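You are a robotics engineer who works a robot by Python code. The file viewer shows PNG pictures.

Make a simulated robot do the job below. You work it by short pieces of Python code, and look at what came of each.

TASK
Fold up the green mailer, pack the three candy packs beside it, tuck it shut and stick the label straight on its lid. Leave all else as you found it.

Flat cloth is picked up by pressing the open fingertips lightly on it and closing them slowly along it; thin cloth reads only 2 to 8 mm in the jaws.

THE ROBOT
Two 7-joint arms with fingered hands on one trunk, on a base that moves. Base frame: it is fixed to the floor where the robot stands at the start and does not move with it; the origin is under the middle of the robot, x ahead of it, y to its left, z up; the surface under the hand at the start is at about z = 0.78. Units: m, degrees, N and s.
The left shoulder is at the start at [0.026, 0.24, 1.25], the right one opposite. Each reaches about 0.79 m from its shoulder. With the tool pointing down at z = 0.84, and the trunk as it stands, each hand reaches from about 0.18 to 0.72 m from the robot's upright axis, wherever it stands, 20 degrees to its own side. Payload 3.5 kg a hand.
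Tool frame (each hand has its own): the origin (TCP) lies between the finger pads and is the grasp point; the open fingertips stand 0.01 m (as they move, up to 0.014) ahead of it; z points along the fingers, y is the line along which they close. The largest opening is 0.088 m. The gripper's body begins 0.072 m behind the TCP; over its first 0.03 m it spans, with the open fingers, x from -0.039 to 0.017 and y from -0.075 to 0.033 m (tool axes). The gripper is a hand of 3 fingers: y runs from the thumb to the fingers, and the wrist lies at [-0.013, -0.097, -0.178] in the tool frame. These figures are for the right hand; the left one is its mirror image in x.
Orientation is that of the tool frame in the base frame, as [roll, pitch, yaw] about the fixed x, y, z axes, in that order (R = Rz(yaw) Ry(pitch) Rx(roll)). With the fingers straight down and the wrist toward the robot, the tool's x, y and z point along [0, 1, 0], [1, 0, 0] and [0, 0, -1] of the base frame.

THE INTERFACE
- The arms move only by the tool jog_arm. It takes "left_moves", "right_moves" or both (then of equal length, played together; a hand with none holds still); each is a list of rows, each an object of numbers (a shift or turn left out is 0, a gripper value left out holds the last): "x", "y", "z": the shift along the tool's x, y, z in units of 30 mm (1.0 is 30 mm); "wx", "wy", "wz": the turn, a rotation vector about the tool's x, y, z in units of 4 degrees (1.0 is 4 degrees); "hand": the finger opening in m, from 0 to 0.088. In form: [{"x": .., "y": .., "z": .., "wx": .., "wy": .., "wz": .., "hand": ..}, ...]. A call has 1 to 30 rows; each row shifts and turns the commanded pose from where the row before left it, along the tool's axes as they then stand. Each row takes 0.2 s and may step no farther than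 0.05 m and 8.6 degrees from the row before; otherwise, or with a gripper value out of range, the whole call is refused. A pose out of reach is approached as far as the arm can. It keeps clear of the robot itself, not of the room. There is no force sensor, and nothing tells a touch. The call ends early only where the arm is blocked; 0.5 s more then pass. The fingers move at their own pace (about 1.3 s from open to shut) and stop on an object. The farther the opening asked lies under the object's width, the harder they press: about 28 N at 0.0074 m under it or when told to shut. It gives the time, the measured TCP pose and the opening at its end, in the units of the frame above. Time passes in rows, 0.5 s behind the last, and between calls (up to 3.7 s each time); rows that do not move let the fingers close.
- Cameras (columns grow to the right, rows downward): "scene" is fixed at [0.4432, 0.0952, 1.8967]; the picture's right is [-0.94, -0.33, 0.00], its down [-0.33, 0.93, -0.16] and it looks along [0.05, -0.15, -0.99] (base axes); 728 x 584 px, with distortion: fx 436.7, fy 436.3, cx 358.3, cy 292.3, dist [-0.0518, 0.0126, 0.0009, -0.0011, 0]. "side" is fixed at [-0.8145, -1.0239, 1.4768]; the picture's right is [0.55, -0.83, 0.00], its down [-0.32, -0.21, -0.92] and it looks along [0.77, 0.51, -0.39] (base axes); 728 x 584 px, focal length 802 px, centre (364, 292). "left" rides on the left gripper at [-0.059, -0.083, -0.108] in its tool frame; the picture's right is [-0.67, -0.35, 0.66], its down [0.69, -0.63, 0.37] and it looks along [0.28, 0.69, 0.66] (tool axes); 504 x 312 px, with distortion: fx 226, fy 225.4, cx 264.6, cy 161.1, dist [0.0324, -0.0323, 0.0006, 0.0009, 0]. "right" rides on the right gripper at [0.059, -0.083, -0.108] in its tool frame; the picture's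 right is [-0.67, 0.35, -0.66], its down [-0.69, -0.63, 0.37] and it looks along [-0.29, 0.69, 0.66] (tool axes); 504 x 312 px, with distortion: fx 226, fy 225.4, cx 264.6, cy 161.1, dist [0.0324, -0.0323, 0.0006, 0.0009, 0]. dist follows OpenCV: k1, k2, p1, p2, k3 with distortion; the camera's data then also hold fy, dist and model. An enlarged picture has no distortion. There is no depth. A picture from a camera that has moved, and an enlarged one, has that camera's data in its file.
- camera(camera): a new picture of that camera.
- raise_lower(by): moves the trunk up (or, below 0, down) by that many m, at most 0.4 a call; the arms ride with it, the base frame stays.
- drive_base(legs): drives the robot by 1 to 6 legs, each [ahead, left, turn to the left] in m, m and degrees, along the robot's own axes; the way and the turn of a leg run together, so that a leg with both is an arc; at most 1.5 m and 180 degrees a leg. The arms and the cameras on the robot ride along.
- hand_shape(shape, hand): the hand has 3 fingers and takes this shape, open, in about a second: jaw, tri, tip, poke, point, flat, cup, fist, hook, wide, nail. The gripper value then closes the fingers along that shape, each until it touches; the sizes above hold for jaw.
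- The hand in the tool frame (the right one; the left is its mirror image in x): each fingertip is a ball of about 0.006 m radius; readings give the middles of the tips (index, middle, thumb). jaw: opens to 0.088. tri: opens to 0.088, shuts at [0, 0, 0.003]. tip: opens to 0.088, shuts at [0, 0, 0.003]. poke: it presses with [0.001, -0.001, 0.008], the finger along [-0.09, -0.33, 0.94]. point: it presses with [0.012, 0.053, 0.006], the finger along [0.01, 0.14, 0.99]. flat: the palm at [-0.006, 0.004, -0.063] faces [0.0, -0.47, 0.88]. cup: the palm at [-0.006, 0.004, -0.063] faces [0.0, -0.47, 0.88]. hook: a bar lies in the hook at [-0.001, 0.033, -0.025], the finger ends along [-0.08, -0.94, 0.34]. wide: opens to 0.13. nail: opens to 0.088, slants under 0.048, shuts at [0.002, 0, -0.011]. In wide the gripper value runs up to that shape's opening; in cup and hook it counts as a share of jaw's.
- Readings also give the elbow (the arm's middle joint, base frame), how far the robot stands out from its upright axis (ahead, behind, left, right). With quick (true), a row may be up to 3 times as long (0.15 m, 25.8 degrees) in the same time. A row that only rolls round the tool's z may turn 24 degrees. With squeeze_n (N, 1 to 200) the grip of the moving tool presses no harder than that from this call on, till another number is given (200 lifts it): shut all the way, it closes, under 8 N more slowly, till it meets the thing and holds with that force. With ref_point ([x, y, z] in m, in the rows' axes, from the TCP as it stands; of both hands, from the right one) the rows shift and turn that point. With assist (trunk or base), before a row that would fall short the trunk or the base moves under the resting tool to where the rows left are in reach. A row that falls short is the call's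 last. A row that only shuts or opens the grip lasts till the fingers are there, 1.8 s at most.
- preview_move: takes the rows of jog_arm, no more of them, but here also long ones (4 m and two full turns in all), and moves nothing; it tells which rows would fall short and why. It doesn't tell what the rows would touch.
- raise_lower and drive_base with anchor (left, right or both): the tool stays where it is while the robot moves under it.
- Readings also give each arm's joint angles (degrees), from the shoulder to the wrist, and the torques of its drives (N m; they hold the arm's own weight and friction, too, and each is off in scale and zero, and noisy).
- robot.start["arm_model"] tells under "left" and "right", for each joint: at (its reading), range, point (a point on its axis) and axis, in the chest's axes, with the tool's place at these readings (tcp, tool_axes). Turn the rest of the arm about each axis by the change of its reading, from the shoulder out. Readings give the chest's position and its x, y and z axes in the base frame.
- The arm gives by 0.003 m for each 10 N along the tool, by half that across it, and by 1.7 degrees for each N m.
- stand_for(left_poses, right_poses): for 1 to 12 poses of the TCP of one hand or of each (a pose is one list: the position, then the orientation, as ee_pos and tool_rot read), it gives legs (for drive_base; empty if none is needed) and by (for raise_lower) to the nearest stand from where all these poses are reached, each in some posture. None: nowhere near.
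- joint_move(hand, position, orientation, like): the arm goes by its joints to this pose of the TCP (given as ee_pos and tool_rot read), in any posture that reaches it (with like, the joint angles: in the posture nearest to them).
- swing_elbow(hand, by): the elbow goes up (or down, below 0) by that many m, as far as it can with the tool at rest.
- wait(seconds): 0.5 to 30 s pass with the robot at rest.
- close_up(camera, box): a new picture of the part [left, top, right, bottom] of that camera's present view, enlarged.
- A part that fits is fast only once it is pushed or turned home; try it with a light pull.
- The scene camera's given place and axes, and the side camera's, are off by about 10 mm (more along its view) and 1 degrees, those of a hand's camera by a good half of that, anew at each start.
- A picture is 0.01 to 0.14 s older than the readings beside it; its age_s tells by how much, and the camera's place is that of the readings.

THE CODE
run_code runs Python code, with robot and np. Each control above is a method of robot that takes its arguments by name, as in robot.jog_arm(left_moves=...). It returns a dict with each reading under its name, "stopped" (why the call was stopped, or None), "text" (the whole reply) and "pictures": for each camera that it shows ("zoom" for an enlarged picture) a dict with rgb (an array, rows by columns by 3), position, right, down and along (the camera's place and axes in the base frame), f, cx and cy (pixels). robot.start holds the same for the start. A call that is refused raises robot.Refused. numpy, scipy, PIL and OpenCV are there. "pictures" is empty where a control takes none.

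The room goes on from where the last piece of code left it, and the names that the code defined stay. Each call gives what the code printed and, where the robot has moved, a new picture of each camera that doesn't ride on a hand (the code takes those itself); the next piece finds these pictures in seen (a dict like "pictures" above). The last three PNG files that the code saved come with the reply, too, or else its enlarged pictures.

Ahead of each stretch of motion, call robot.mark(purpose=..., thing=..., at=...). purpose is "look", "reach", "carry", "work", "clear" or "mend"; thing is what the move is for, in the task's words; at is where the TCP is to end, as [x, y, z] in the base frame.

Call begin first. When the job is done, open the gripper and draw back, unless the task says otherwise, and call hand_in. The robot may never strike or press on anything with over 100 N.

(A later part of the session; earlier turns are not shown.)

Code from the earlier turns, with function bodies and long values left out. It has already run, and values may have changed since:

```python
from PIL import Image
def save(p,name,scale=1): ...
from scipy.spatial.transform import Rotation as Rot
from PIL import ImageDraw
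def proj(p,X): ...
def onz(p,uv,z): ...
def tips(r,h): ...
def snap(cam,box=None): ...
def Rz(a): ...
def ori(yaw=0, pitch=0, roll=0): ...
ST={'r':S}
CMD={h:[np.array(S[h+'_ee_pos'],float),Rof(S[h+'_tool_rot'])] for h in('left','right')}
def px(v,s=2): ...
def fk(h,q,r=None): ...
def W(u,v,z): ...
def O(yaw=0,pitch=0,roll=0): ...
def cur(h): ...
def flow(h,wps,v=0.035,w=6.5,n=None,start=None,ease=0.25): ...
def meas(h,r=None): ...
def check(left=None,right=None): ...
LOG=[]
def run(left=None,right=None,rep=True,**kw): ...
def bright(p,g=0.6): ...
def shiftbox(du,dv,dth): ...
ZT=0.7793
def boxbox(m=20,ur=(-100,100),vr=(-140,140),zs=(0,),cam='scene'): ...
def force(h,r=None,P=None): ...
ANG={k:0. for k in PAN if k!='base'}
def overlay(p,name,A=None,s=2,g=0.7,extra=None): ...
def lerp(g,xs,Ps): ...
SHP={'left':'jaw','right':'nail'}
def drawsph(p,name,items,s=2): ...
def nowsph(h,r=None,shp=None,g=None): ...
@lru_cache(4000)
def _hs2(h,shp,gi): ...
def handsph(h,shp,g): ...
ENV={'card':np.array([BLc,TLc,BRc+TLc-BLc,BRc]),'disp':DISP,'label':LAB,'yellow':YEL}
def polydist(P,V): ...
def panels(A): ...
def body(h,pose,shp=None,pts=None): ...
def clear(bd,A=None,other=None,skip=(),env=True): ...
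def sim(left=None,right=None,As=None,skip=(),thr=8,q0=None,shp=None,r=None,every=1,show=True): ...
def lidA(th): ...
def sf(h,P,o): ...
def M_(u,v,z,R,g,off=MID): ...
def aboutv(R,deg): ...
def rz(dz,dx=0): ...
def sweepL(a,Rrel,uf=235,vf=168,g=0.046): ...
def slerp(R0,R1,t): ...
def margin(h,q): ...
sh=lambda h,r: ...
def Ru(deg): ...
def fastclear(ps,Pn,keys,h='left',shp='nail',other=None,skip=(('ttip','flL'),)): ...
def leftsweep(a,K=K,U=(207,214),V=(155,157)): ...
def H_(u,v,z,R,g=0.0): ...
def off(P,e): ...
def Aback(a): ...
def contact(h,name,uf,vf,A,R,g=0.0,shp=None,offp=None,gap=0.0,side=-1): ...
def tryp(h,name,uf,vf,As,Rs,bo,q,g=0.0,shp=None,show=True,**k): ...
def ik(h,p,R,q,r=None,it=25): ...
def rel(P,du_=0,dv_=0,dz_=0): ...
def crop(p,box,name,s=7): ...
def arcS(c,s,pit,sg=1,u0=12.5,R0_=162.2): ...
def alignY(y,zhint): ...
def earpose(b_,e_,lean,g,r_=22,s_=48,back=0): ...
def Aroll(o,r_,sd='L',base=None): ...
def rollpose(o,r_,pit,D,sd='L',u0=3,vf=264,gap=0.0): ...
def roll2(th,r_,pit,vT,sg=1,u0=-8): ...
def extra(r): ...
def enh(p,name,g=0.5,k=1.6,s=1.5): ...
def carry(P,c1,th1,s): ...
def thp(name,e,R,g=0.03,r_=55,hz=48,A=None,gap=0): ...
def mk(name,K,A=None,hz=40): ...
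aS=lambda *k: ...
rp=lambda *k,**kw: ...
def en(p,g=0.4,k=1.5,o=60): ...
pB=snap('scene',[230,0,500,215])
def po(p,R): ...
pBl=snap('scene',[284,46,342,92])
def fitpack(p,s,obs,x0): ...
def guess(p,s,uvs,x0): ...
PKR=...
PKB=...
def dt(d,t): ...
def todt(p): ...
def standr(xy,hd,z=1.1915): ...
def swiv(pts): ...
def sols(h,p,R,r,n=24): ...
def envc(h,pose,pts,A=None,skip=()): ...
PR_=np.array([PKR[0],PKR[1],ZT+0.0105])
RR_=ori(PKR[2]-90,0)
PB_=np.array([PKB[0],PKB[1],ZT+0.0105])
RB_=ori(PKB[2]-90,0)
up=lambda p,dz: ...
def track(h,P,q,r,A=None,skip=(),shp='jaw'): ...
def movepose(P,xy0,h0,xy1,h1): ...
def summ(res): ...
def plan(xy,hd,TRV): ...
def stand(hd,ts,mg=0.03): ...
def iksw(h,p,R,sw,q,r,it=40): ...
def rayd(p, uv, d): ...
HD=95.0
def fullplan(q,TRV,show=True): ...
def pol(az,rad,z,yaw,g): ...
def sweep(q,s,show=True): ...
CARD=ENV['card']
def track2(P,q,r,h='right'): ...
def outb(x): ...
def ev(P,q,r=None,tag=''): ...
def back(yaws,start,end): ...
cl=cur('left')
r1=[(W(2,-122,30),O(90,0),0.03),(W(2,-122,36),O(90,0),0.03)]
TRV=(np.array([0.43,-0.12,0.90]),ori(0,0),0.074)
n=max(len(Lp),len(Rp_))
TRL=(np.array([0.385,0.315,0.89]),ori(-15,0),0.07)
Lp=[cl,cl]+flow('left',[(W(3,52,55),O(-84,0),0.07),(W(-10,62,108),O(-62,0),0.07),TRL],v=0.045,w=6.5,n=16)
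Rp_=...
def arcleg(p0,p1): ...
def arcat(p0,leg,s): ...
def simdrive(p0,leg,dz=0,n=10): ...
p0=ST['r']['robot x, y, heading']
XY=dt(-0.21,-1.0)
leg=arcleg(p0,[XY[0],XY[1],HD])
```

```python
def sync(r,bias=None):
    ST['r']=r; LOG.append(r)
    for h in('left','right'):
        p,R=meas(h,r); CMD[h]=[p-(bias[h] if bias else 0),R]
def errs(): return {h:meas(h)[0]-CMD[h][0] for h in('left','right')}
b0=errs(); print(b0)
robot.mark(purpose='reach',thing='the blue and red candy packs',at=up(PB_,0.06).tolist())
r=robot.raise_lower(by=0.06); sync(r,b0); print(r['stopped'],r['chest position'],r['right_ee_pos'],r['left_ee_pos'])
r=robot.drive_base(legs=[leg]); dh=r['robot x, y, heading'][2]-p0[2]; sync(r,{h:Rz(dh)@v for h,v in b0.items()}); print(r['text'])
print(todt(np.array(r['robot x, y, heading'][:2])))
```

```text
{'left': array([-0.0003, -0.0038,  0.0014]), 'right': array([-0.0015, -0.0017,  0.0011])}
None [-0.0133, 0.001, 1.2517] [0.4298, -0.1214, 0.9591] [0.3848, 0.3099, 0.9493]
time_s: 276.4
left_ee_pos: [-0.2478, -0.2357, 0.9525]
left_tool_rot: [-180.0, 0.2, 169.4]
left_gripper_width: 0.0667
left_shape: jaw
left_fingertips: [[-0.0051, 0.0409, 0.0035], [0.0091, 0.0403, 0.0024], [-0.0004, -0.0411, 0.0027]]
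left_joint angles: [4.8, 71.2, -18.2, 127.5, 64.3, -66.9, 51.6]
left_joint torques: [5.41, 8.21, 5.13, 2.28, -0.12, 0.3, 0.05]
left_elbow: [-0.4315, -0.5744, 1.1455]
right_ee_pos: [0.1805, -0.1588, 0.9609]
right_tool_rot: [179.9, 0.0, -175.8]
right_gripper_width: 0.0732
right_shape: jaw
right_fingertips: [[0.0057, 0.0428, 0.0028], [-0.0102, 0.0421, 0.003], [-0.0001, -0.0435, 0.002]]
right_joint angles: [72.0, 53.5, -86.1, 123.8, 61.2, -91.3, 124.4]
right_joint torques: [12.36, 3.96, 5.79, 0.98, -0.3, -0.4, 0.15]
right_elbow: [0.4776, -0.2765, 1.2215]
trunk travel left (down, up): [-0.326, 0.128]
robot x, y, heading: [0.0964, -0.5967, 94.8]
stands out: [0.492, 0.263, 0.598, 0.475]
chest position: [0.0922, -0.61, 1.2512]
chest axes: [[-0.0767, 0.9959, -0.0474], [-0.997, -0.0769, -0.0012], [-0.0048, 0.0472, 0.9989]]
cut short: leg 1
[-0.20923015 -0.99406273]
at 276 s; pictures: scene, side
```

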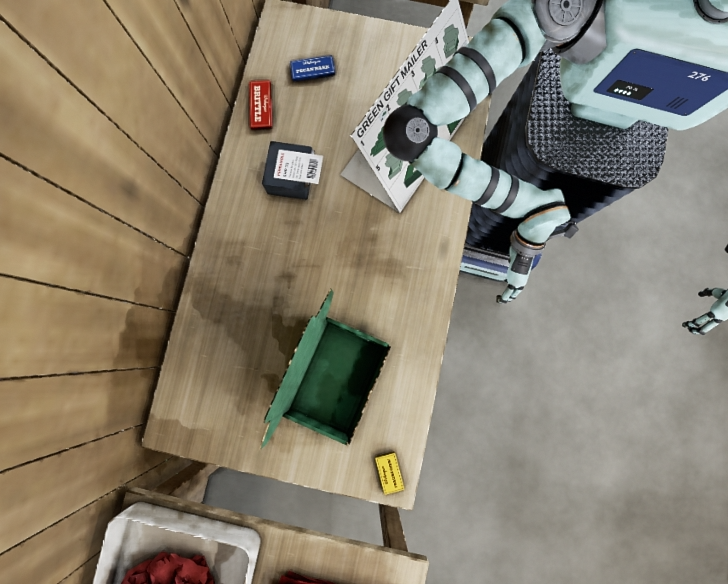

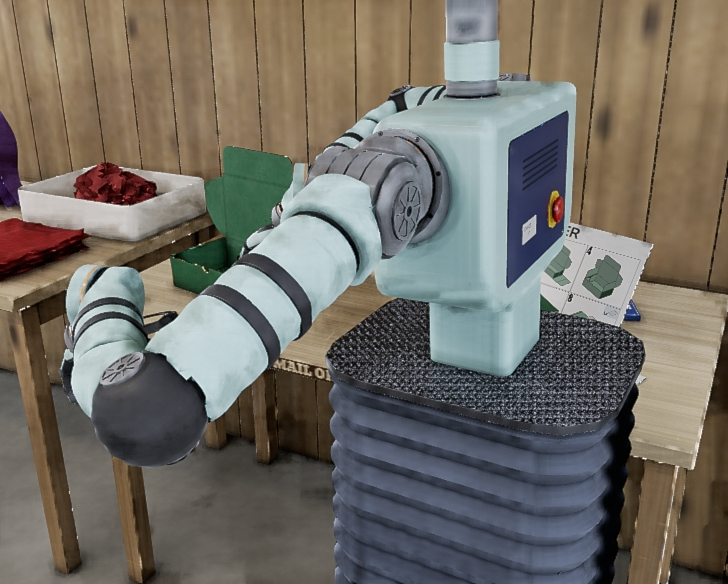

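```python
print(r['stopped'],[ (k,r[k]) for k in r if k not in('text','pictures') and not k.startswith(('left_','right_'))])
print('swivel',swiv(fk('right',r['right_joint angles'])[2]))
p=snap('scene',[420,0,680,300]); save(bright(p,0.55),'a.png',1.5)
ps=snap('side',[540,290,728,584]); save(bright(ps,0.6),'b.png',1.5)
pB2=snap('scene',[230,0,500,215]); save(pB2,'c.png',1.6)
print(np.abs(pB2['rgb'].astype(int)[300:580,0:330]-pB['rgb'].astype(int)[300:580,0:330]).mean())
```

```text
None [('stopped', None), ('time_s', 276.4), ('trunk travel left (down, up)', [-0.326, 0.128]), ('robot x, y, heading', [0.0964, -0.5967, 94.8]), ('stands out', [0.492, 0.263, 0.598, 0.475]), ('chest position', [0.0922, -0.61, 1.2512]), ('chest axes', [[-0.0767, 0.9959, -0.0474], [-0.997, -0.0769, -0.0012], [-0.0048, 0.0472, 0.9989]]), ('cut short', 'leg 1')]
swivel 83.4098599552633
8.817886002886002
at 276 s; pictures: a.png, b.png, c.png
```

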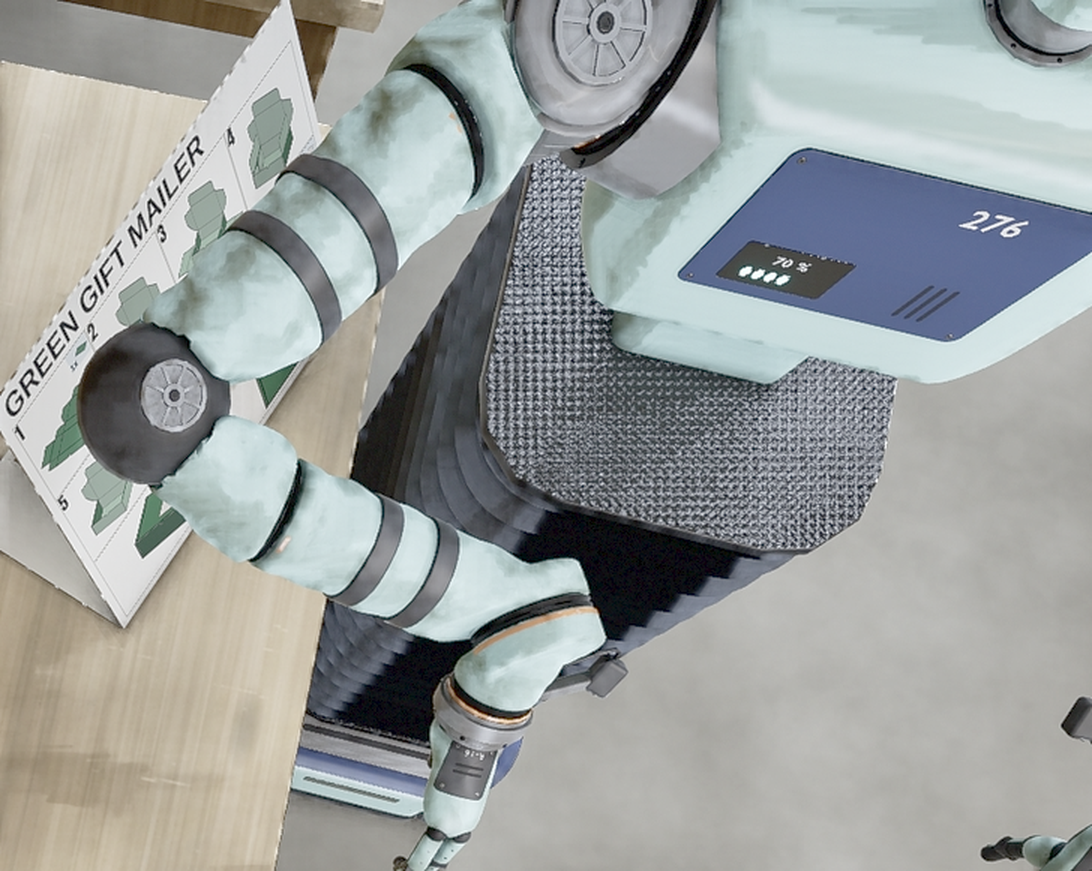

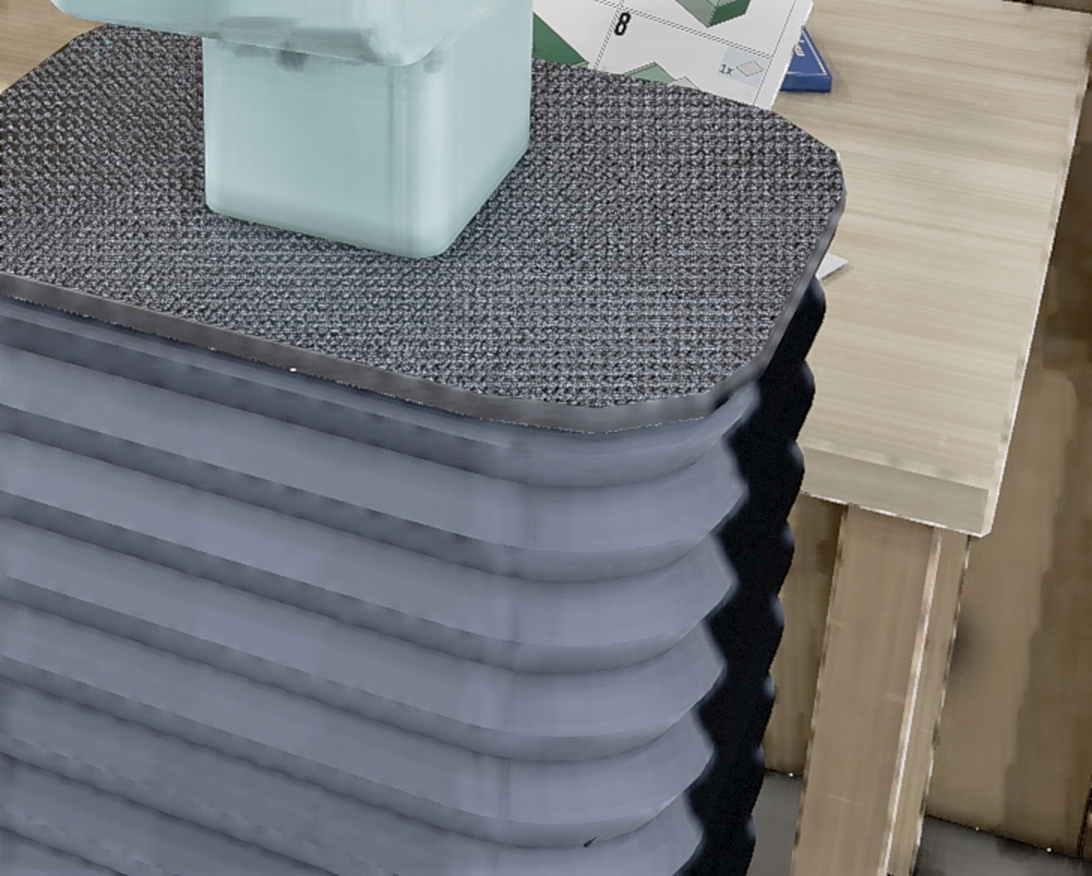

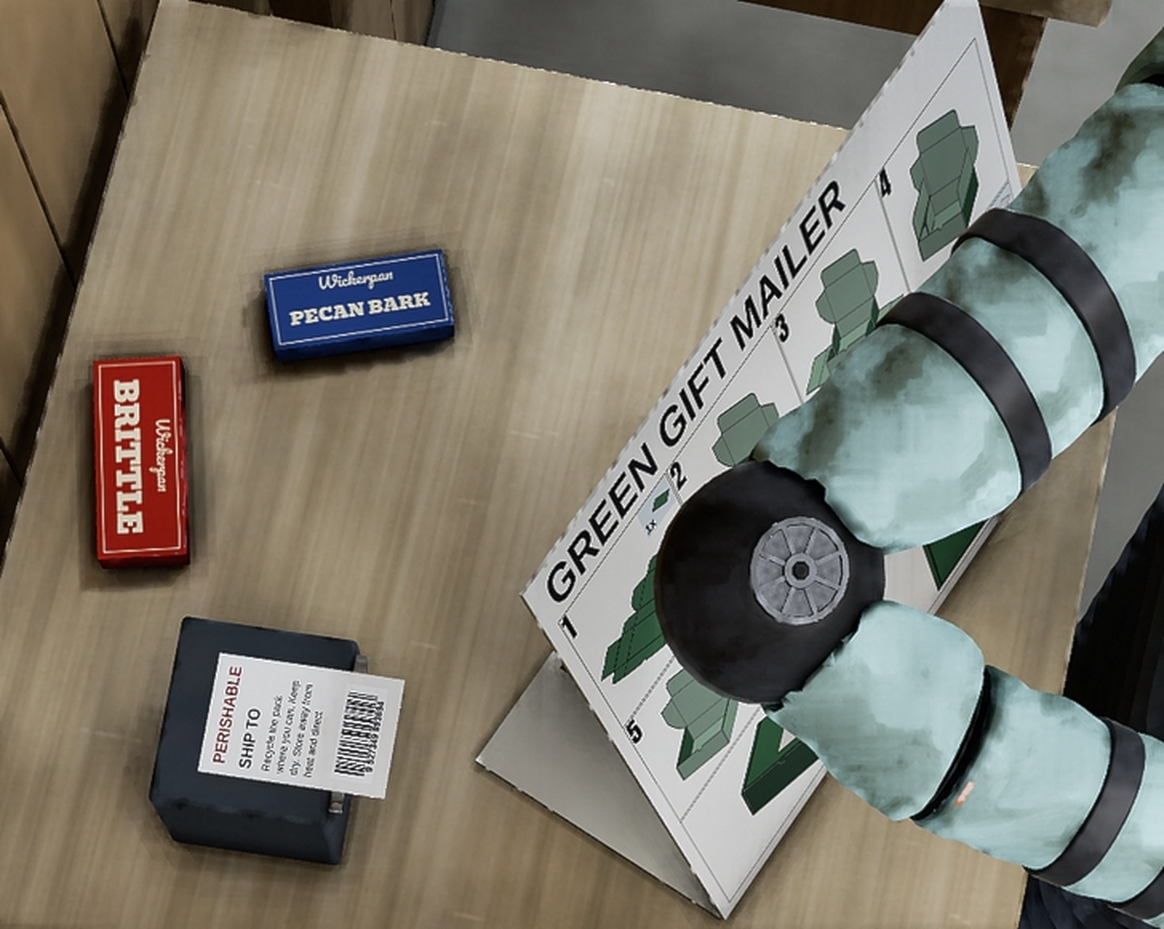

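```python
print(LOG[-2]['right_joint angles'],LOG[-2]['left_joint angles'])
rS=ST['r']; qS=np.array(rS['right_joint angles']); S0=fk('right',qS)[2][1]*[1,1,0]; print(S0)
s=cur('right')
OUT=flow('right',[pol(75,0.52,0.97,62,0.074),pol(46,0.56,0.98,22,0.074),pol(20,0.55,0.95,-25,0.074),(up(PB_,0.075),RB_,0.074)],start=s,v=0.045)
res=track('right',OUT,qS,rS); print(len(OUT),summ(res))
for i in range(0,len(OUT),3):
    t='%d %s sw %.0f q %s |'%(i,np.round(OUT[i][0],2),res[i][2],np.round(res[i][0]).astype(int).tolist())
    for sw in (80,100,120,140):
        q,e,pts=iksw('right',OUT[i][0],OUT[i][1],sw,res[i][0],rS,30)
        S_,Wp=res[i][6][1],res[i][6][5]; a=(Wp-S_)/np.linalg.norm(Wp-S_); Rr=Rot.from_rotvec(a*np.radians(sw-res[i][2])).as_matrix(); pts=(res[i][6]-S_)@Rr.T+S_
        n_,X,rs=body('right',OUT[i],'jaw',pts); t+=' %d:%.0f(%.0f)'%(sw,(polydist(X,CARD)-rs).min()*1000,swiv(pts))
    print(t)
print(check(None,OUT))
```

```text
[71.9, 53.4, -86.1, 123.7, 61.3, -91.4, 124.3] [5.0, 71.1, -18.4, 127.5, 64.3, -67.0, 51.7]
[ 0.32481142 -0.53432881  0.        ]
32 card 119 env (82.8, 'ttip', 'disp') err 0 lim 23 j4 76 j2 109 dq 4 sw [82, 76, 72, 64, 55, 42, 28, 9, -7] q [23, 103, -116, 81, 112, -33, 147]
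0 [ 0.2  -0.14  0.96] sw 82 q [72, 56, -86, 120, 61, -87, 121] | 80:181(80) 100:109(100) 120:74(120) 140:71(140)
3 [ 0.28 -0.08  0.96] sw 78 q [71, 64, -84, 112, 62, -78, 113] | 80:160(80) 100:90(100) 120:54(120) 140:60(140)
6 [ 0.37 -0.04  0.97] sw 75 q [69, 71, -83, 102, 65, -71, 108] | 80:149(80) 100:82(100) 120:40(120) 140:50(140)
9 [ 0.48 -0.03  0.97] sw 71 q [67, 77, -83, 94, 68, -67, 105] | 80:137(80) 100:78(100) 120:29(120) 140:36(140)
12 [ 0.61 -0.07  0.98] sw 65 q [63, 87, -84, 88, 73, -64, 107] | 80:117(80) 100:79(100) 120:23(120) 140:8(140)
15 [ 0.72 -0.14  0.98] sw 58 q [59, 95, -87, 83, 80, -64, 112] | 80:106(80) 100:80(100) 120:30(120) 140:-10(140)
18 [ 0.79 -0.22  0.97] sw 50 q [54, 100, -90, 78, 86, -64, 121] | 80:106(80) 100:87(100) 120:36(120) 140:-13(140)
21 [ 0.84 -0.31  0.96] sw 39 q [48, 104, -95, 76, 94, -62, 129] | 80:116(80) 100:86(100) 120:36(120) 140:-16(140)
24 [ 0.84 -0.4   0.94] sw 29 q [42, 108, -100, 81, 98, -59, 141] | 80:119(80) 100:76(100) 120:25(120) 140:-28(140)
27 [ 0.84 -0.49  0.91] sw 15 q [34, 109, -107, 83, 102, -50, 147] | 80:106(80) 100:63(100) 120:7(120) 140:-38(140)
30 [ 0.83 -0.58  0.88] sw -1 q [26, 105, -114, 82, 108, -37, 149] | 80:91(80) 100:42(100) 120:-15(120) 140:-45(140)
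True
at 276 s; pictures: scene, side
```

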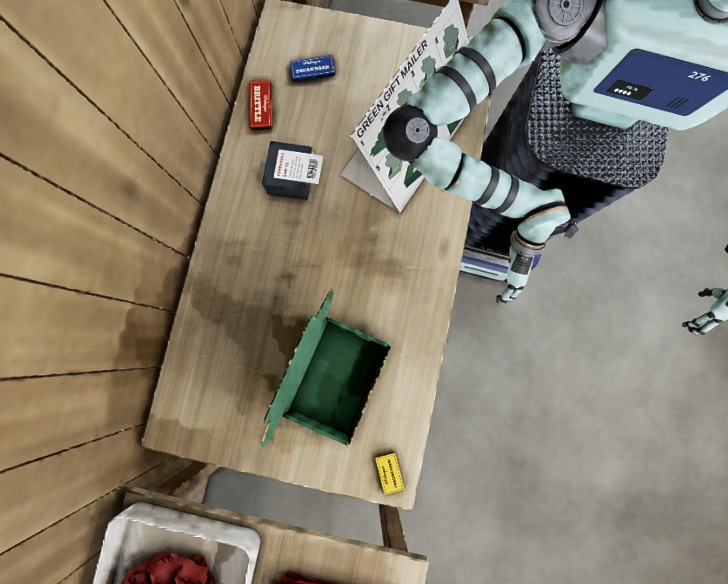

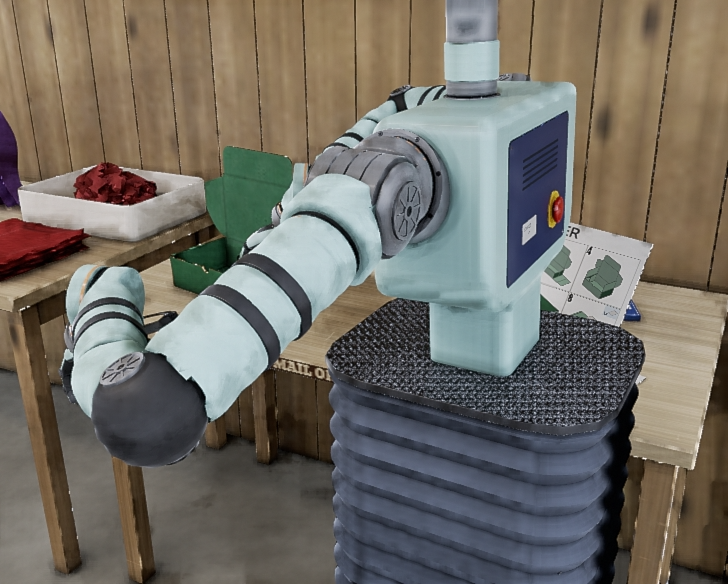

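```python
OUT=flow('right',[(np.array([0.40,-0.125,0.97]),ori(62,0),0.074),(np.array([0.62,-0.14,0.98]),ori(30,0),0.074),(np.array([0.80,-0.26,0.97]),ori(-5,0),0.074),(np.array([0.835,-0.47,0.92]),ori(-45,0),0.074),(up(PB_,0.075),RB_,0.074)],start=s,v=0.045)
def swtable(P,res,sws=(80,100,120),k=3):
    for i in range(0,len(P),k):
        t='%d %s sw %.0f q %s %s |'%(i,np.round(P[i][0],2),res[i][2],np.round(res[i][0]).astype(int).tolist(),res[i][4])
        for sw in sws:
            S_,Wp=res[i][6][1],res[i][6][5]; a=(Wp-S_)/np.linalg.norm(Wp-S_); Rr=Rot.from_rotvec(a*np.radians(sw-res[i][2])).as_matrix(); pts=(res[i][6]-S_)@Rr.T+S_
            n_,X,rs=body('right',P[i],'jaw',pts); t+=' %d:%.0f'%(sw,(polydist(X,CARD)-rs).min()*1000)
        print(t)
res=track('right',OUT,qS,rS,ANG); print(len(OUT),summ(res)); swtable(OUT,res); print(check(None,OUT))
```

```text
30 card 104 env (73.4, 'index', 'flR') err 0 lim 20 j4 81 j2 110 dq 5 sw [82, 76, 68, 60, 47, 35, 18, -1, -7] q [24, 103, -118, 81, 112, -32, 147]
0 [ 0.21 -0.15  0.96] sw 82 q [71, 57, -86, 123, 61, -91, 125] (170.4, 'fore', 'card') | 80:180 100:106 120:68
3 [ 0.29 -0.13  0.97] sw 78 q [69, 68, -85, 124, 62, -88, 127] (163.7, 'fore', 'card') | 80:154 100:76 120:29
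6 [ 0.39 -0.13  0.97] sw 72 q [66, 80, -85, 121, 64, -83, 128] (132.2, 'middle', 'flR') | 80:140 100:67 120:2
9 [ 0.51 -0.13  0.98] sw 66 q [63, 91, -85, 114, 67, -77, 127] (73.4, 'index', 'flR') | 80:125 100:71 120:-1
12 [ 0.64 -0.14  0.98] sw 60 q [61, 97, -86, 100, 74, -71, 124] (118.9, 'ring', 'card') | 80:105 100:76 120:14
15 [ 0.76 -0.21  0.98] sw 51 q [55, 102, -90, 87, 82, -64, 123] (106.7, 'wrist', 'card') | 80:98 100:81 120:30
18 [ 0.81 -0.29  0.96] sw 42 q [50, 106, -94, 84, 89, -64, 132] (103.3, 'ttip', 'label') | 80:104 100:87 120:33
21 [ 0.83 -0.39  0.94] sw 32 q [44, 109, -100, 85, 95, -61, 142] (84.9, 'ttip', 'disp') | 80:110 100:78 120:25
24 [ 0.83 -0.47  0.92] sw 19 q [38, 110, -107, 84, 101, -53, 147] (110.8, 'ttip', 'disp') | 80:111 100:68 120:12
27 [ 0.83 -0.56  0.89] sw 4 q [30, 107, -114, 83, 106, -41, 149] (141.2, 'fore', 'card') | 80:97 100:50 120:-8
True
at 276 s; pictures: scene, side
```

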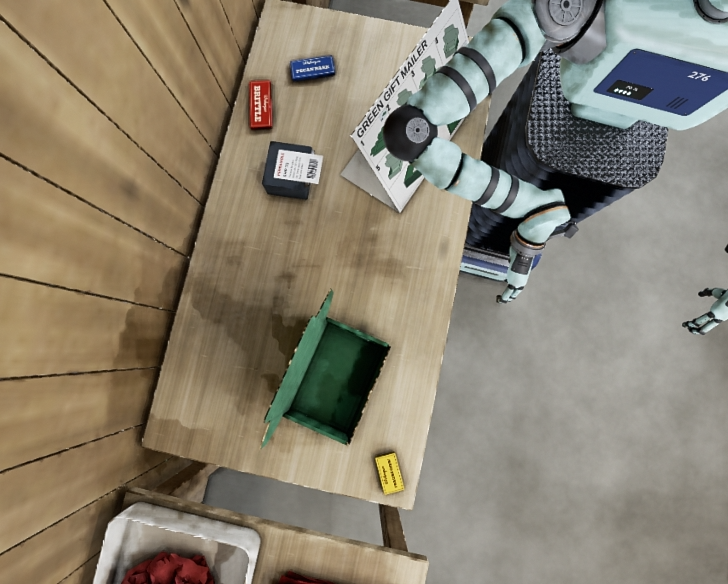

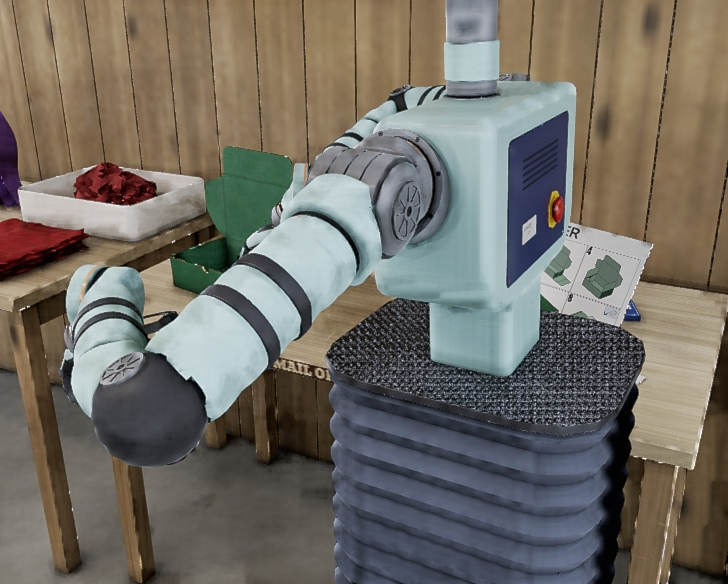

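```python
robot.mark(purpose='reach',thing='blue candy pack',at=PB_.tolist())
r=run(None,OUT[:13]); print('swivel',swiv(fk('right',r['right_joint angles'])[2]),'pred',res[12][2],np.round(res[12][0]))
prL=snap('right'); save(bright(prL,0.8),'a.png',2.2)
print(np.round(proj(prL,ENV['label'])))
res2=track('right',OUT[13:],np.array(r['right_joint angles']),r,ANG); print(summ(res2))
```

```text
right tcp [ 200.6 -307.7  201.3] err [ 5.9 -4.2  0.7] [0.2 0.  0.4] open 0.0732 tips [[233.7, -279.9, 198.6], [241.6, -293.7, 198.3], [163.9, -331.1, 199.2]]
   q [57.2, 97.9, -82.8, 100.6, 73.3, -70.5, 123.6] tau [8.11, 7.55, 5.67, -1.08, -0.29, -0.31, 0.14] elbow [0.6084, -0.4472, 1.3068]
t 279.8 chest [0.0942, -0.6132, 1.2522] base [0.0962, -0.5965, 94.8]
swivel 60.679535968207205 pred 60.18389601329043 [ 61.  97. -86. 100.  74. -71. 124.]
[[329. 296.]
 [293. 387.]
 [252. 331.]
 [299. 252.]]
card 104 env (84.9, 'ttip', 'disp') err 0 lim 22 j4 82 j2 110 dq 4 sw [58, 46, 32, 14, -6, -6] q [21, 104, -114, 82, 111, -34, 149]
at 280 s; pictures: scene, side, a.png
```

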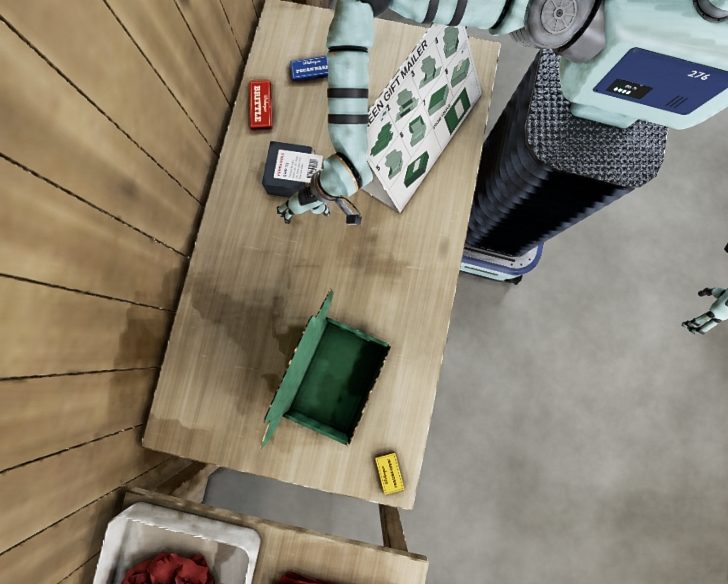

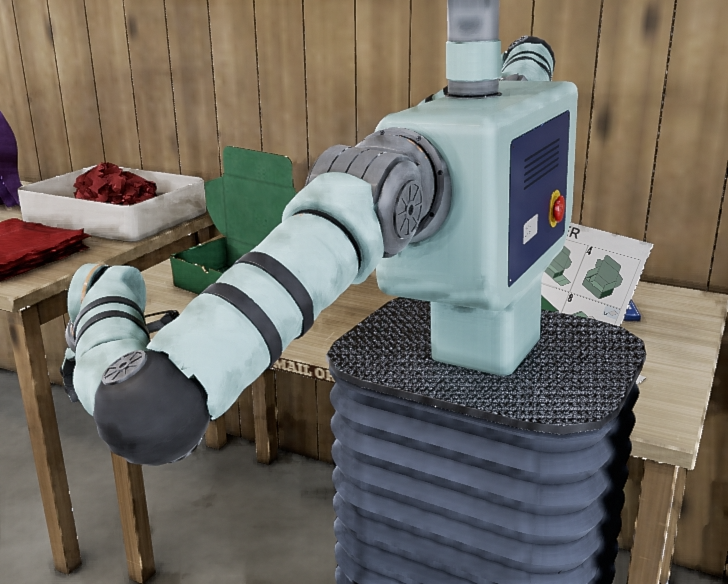

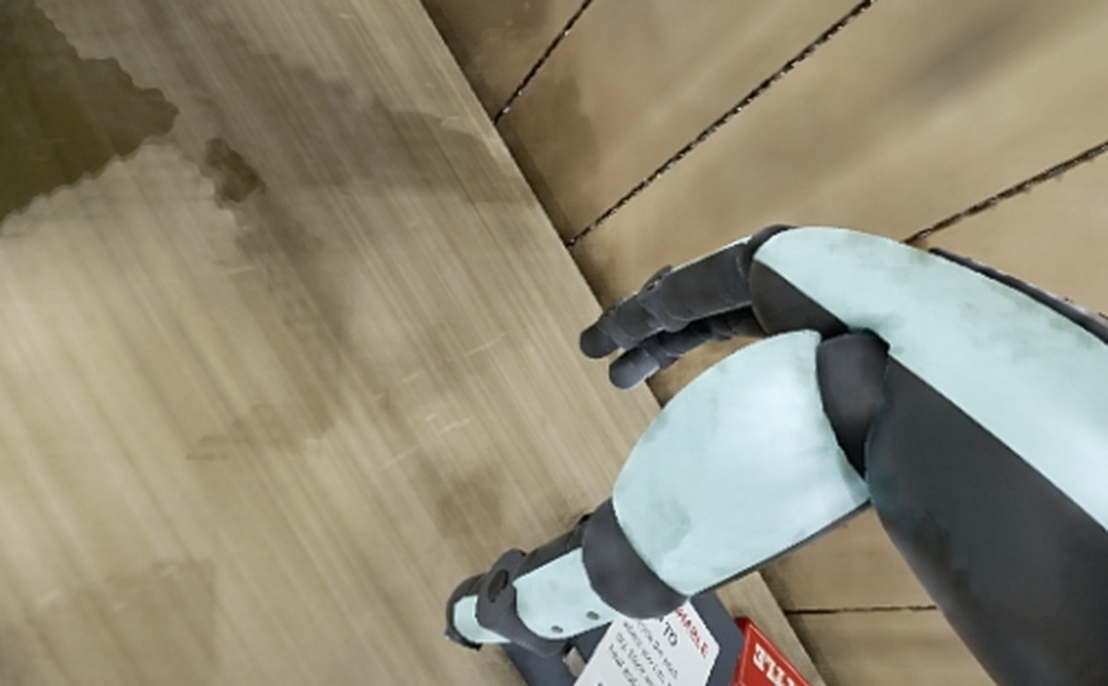

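```python
r=run(None,OUT[13:]); print('swivel',swiv(fk('right',r['right_joint angles'])[2]),'err',np.round(errs()['right']*1000,1))
def packcorners(x,z0=ZT): return np.array([np.array([x[0],x[1],z0])+Rz(x[2])@np.array([a*x[3]/2,b*x[4]/2,t*x[5]])/1000 for t in(1,0) for a,b in((1,1),(1,-1),(-1,-1),(-1,1))])
def dots(p,X,name,s=2.2,g=0.8):
    im=Image.fromarray(bright(p,g)['rgb']); im=im.resize((int(im.width*s),int(im.height*s)),Image.LANCZOS); d=ImageDraw.Draw(im)
    for u,v in (proj(p,X)+0.5)*s: d.ellipse([u-3,v-3,u+3,v+3],outline=(255,255,0))
    im.save(name)
pr=snap('right'); dots(pr,np.vstack([packcorners(PKB),packcorners(PKR)]),'a.png')
p=snap('scene',[230,20,400,160]); dots(p,tips(r,'right'),'b.png',1.5)
```

```text
right tcp [ 422.4 -755.8   86. ] err [ 4.2 -2.3  0.5] [-0.1  0.   0. ] open 0.0732 tips [[450.4, -788.7, 83.3], [436.7, -796.7, 83.1], [398.7, -719.4, 83.9]]
   q [23.5, 102.7, -117.8, 80.2, 113.1, -32.3, 145.9] tau [-0.29, 12.98, -0.78, -2.91, -0.08, -0.44, 0.11] elbow [0.6249, -0.5164, 1.2933]
t 284.1 chest [0.0955, -0.6125, 1.2539] base [0.0962, -0.5965, 94.8]
swivel -7.88073703704243 err [ 3.9 -2.6  0.5]
at 284 s; pictures: scene, side, a.png, b.png
```

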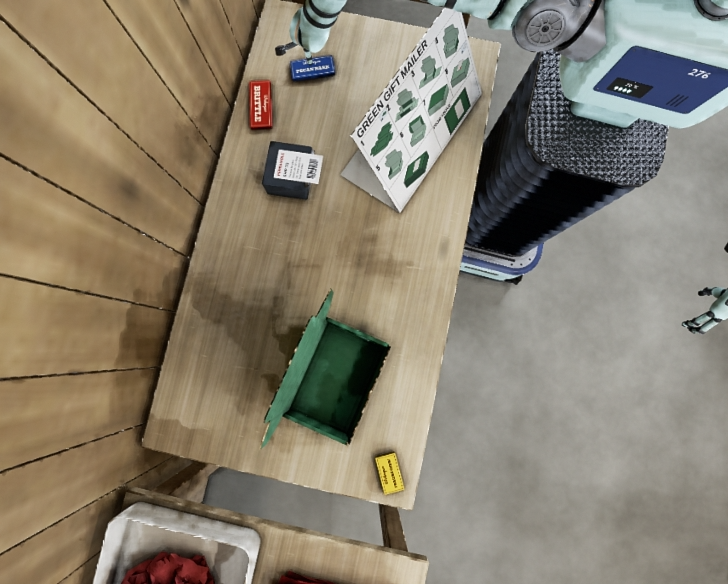

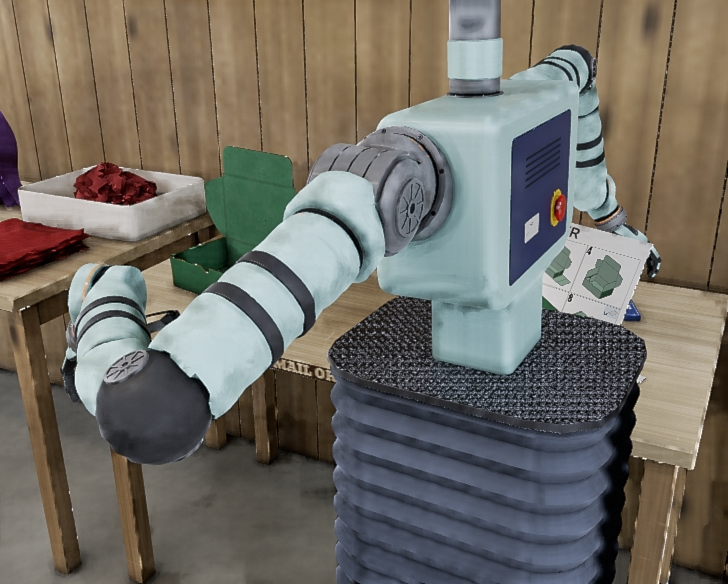

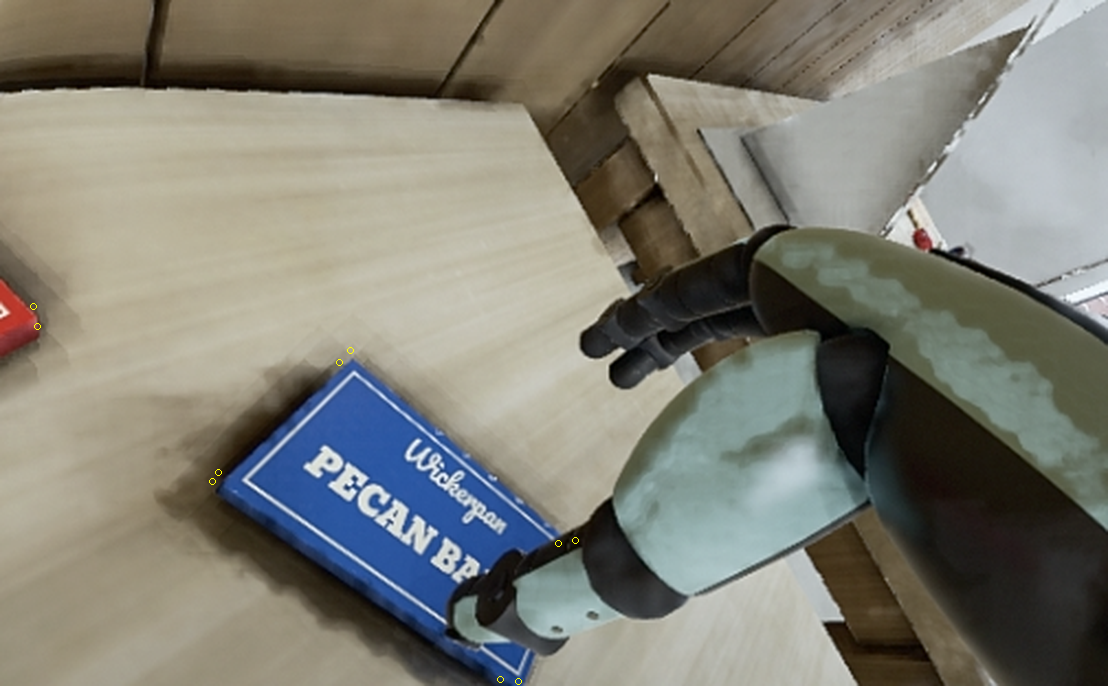

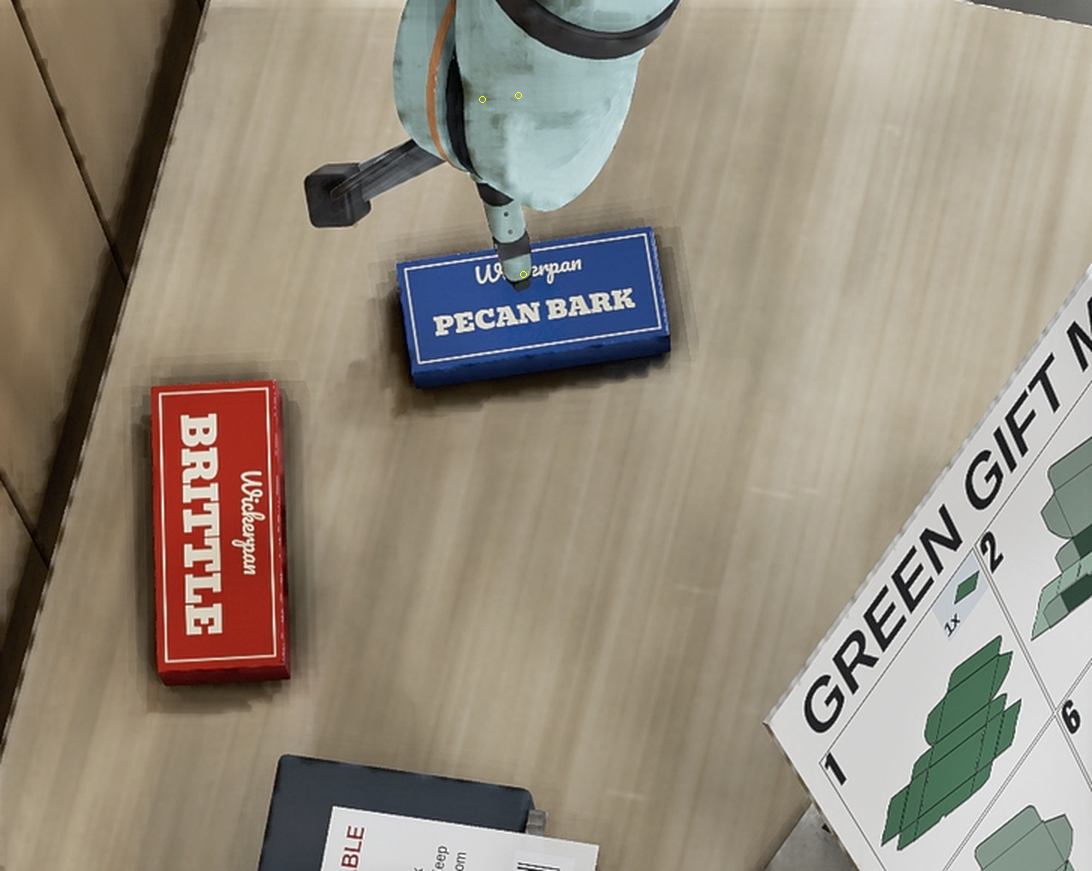

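```python
zB=ZT+0.0122
a=onz(pr,px([(355,372),(243,479),(521,673)],2.2),zB); b=onz(pBl,px([(139,287),(181,552),(863,452)],1.4),zB)
print(np.round((a-b)*1000,1)); dB=(a-b).mean(0); print('in tool axes',np.round(dB@RB_*1000,1))
print('red corner',np.round((onz(pr,px([(33,315)],2.2),ZT+0.0133)-packcorners(PKR)[:4])*1000))
q=np.array(ST['r']['right_joint angles']); rS=ST['r']
for nm,mid in(('a',[(np.array([0.885,-0.525,0.84]),ori(-15,0),0.06)]),('b',[(np.array([0.86,-0.56,0.835]),ori(-15,0),0.06)]),('c',[(np.array([0.90,-0.50,0.84]),ori(-35,0),0.06)]),('d',[(np.array([0.84,-0.53,0.84]),ori(5,0),0.06)])):
    P=flow('right',[(PB_,RB_,0.074)],v=0.03); P+=flow('right',[(up(PB_,0.03),ori(-58,0),0.06)]+mid+[(up(PR_,0.04),RR_,0.06),(PR_,RR_,0.06)],start=P[-1],v=0.045)
    res=track('right',P,q,rS); print(nm,len(P),summ(res),check(None,P))
```

```text
[[-3.7  0.2  0. ]
 [-2.9  0.9  0. ]
 [-3.6  0.1  0. ]]
in tool axes [-2.8 -1.9 -0. ]
red corner [[  50. -129.   -0.]
 [  -4. -151.   -0.]
 [ -56.  -21.   -0.]
 [  -3.    1.   -0.]]
a 19 card 74 env (74.3, 'upper', 'card') err 0 lim 8 j4 33 j2 99 dq 13 sw [-9, -13, -10, -4, 15, 22] q [-8, 75, -59, 33, -5, 11, 146] True
b 19 card 70 env (69.6, 'upper', 'card') err 0 lim 1 j4 33 j2 99 dq 16 sw [-9, -13, -8, 0, 17, 37] q [-13, 73, -41, 33, -42, 12, 169] True
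c 19 card 78 env (77.7, 'upper', 'card') err 0 lim 20 j4 34 j2 99 dq 13 sw [-9, -12, -1, -5, 1, -5] q [6, 77, -98, 34, 59, 16, 105] True
d 19 card 70 env (69.7, 'upper', 'card') err 0 lim 1 j4 33 j2 100 dq 28 sw [-9, -13, -1, 6, 16, 36] q [-13, 73, -42, 33, -41, 12, 169] True
at 284 s; pictures: scene, side
```

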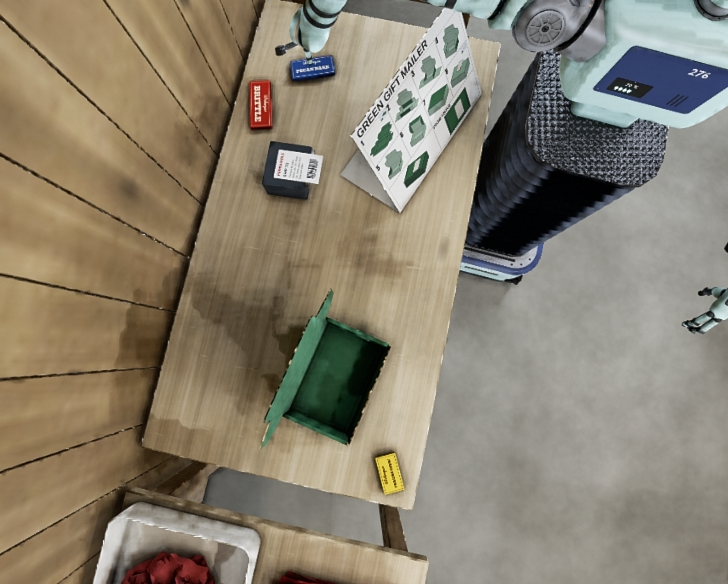

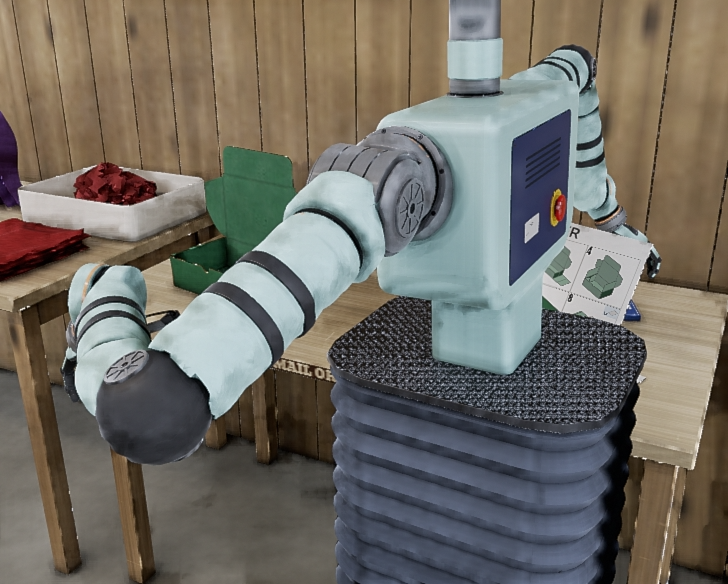

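```python
dP=np.array([-0.0034,0.0005,0]); PB2=PB_+dP; PR2=PR_+dP; eW=errs()['right'].copy()
def offw(P,e): return [(p[0]-e,)+tuple(p[1:]) for p in P]
P=flow('right',offw([(up(PB2,0.0005),RB_,0.07)],eW),v=0.02)
P+=[(P[-1][0],P[-1][1],0.050)]
robot.mark(purpose='reach',thing='blue candy pack',at=PB2.tolist())
r=run(None,P); print(np.round((meas('right')[0]-PB2)*1000,1),np.round((tips(r,'right')[:,2]-ZT)*1000,1),force('right'))
pr=snap('right'); save(bright(pr,0.8),'a.png',2.2)
```

```text
right tcp [ 414.4 -752.    11. ] err [ 3.8 -0.9  0.5] [-0.1  0.   0. ] open 0.0492 tips [[436.6, -776.5, 8.1], [423.2, -783.8, 7.8], [397.9, -726.9, 8.3]]
   q [18.4, 88.7, -116.6, 69.0, 116.5, -29.2, 147.4] tau [-0.13, 13.73, -1.18, -2.56, -0.02, -0.39, 0.11] elbow [0.6266, -0.5046, 1.2214]
t 286.8 chest [0.0955, -0.6125, 1.2539] base [0.0962, -0.5965, 94.8]
[-0.3  1.4  0.5] [8.1 7.8 8.3] [ 0.4 -0.1  1.5]
at 287 s; pictures: scene, side, a.png
```

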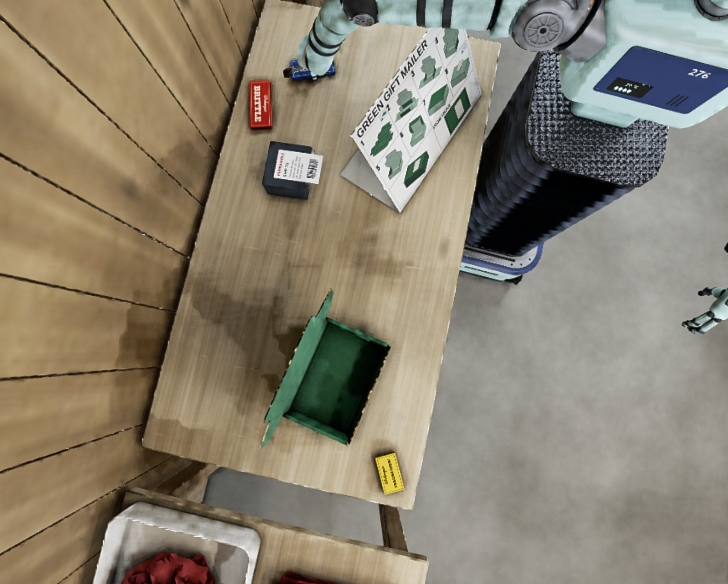

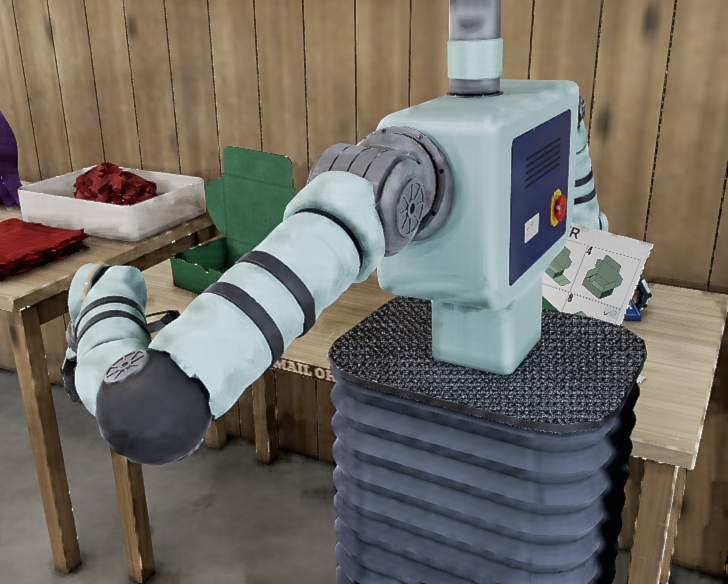

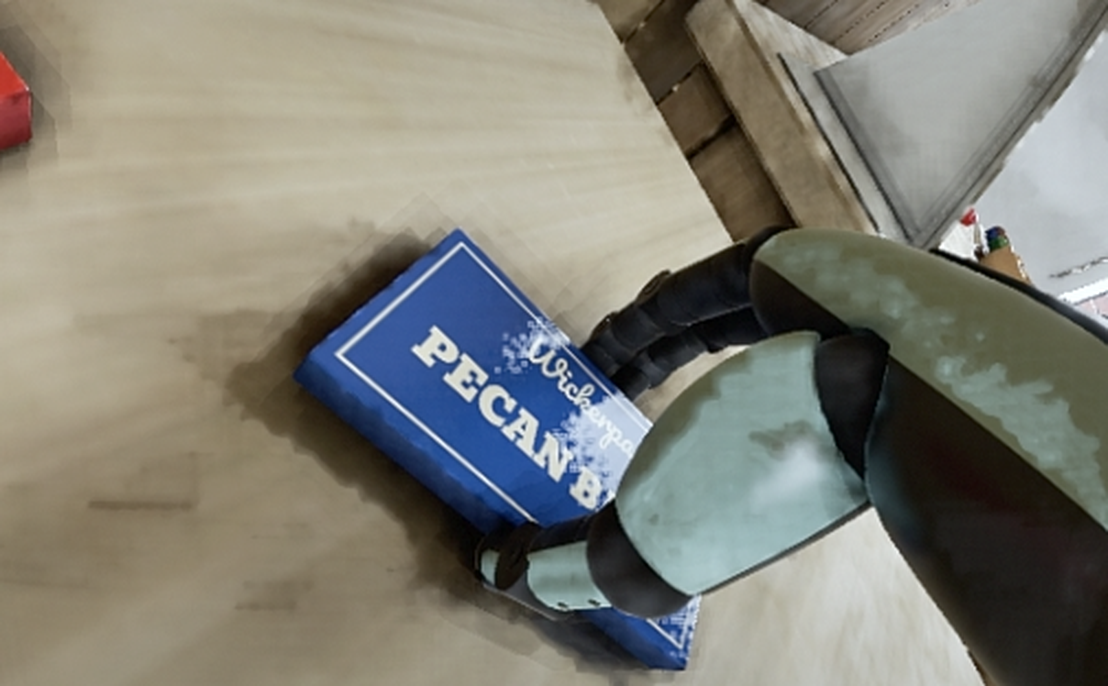

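```python
pz=snap('right',[120,90,330,312]); save(bright(pz,0.6),'a.png',2.2)
pm,Rm=meas('right')
for z in (0.0122,0.010,0.015):
    A=onz(pr,px([(457,229),(311,357),(459,240),(336,358)],2.2),ZT+z); print(z,np.round((A-pm)@Rm*1000,1).tolist())
A=onz(pr,px([(293,378),(685,669)],2.2),ZT); print(np.round((A-pm)@Rm*1000,1).tolist())
print(ST['r']['right_fingertips'])
ps=snap('side',[600,270,680,335]); save(bright(ps,0.7),'b.png',1.3)
```

```text
0.0122 [[60.4, 30.7, -1.3], [60.3, -24.0, -1.3], [58.0, 28.2, -1.3], [57.0, -20.8, -1.3]]
0.01 [[60.6, 33.0, 1.0], [60.5, -22.9, 0.9], [58.1, 30.4, 1.0], [57.1, -19.6, 0.9]]
0.015 [[60.2, 27.8, -4.1], [60.0, -25.3, -4.1], [57.8, 25.4, -4.1], [56.9, -22.2, -4.1]]
[[60.5, -24.2, 10.9], [-72.0, -19.2, 11.1]]
[[0.0053, 0.0326, 0.0029], [-0.0099, 0.0314, 0.0033], [-0.0002, -0.0301, 0.0026]]
at 287 s; pictures: a.png, b.png
```

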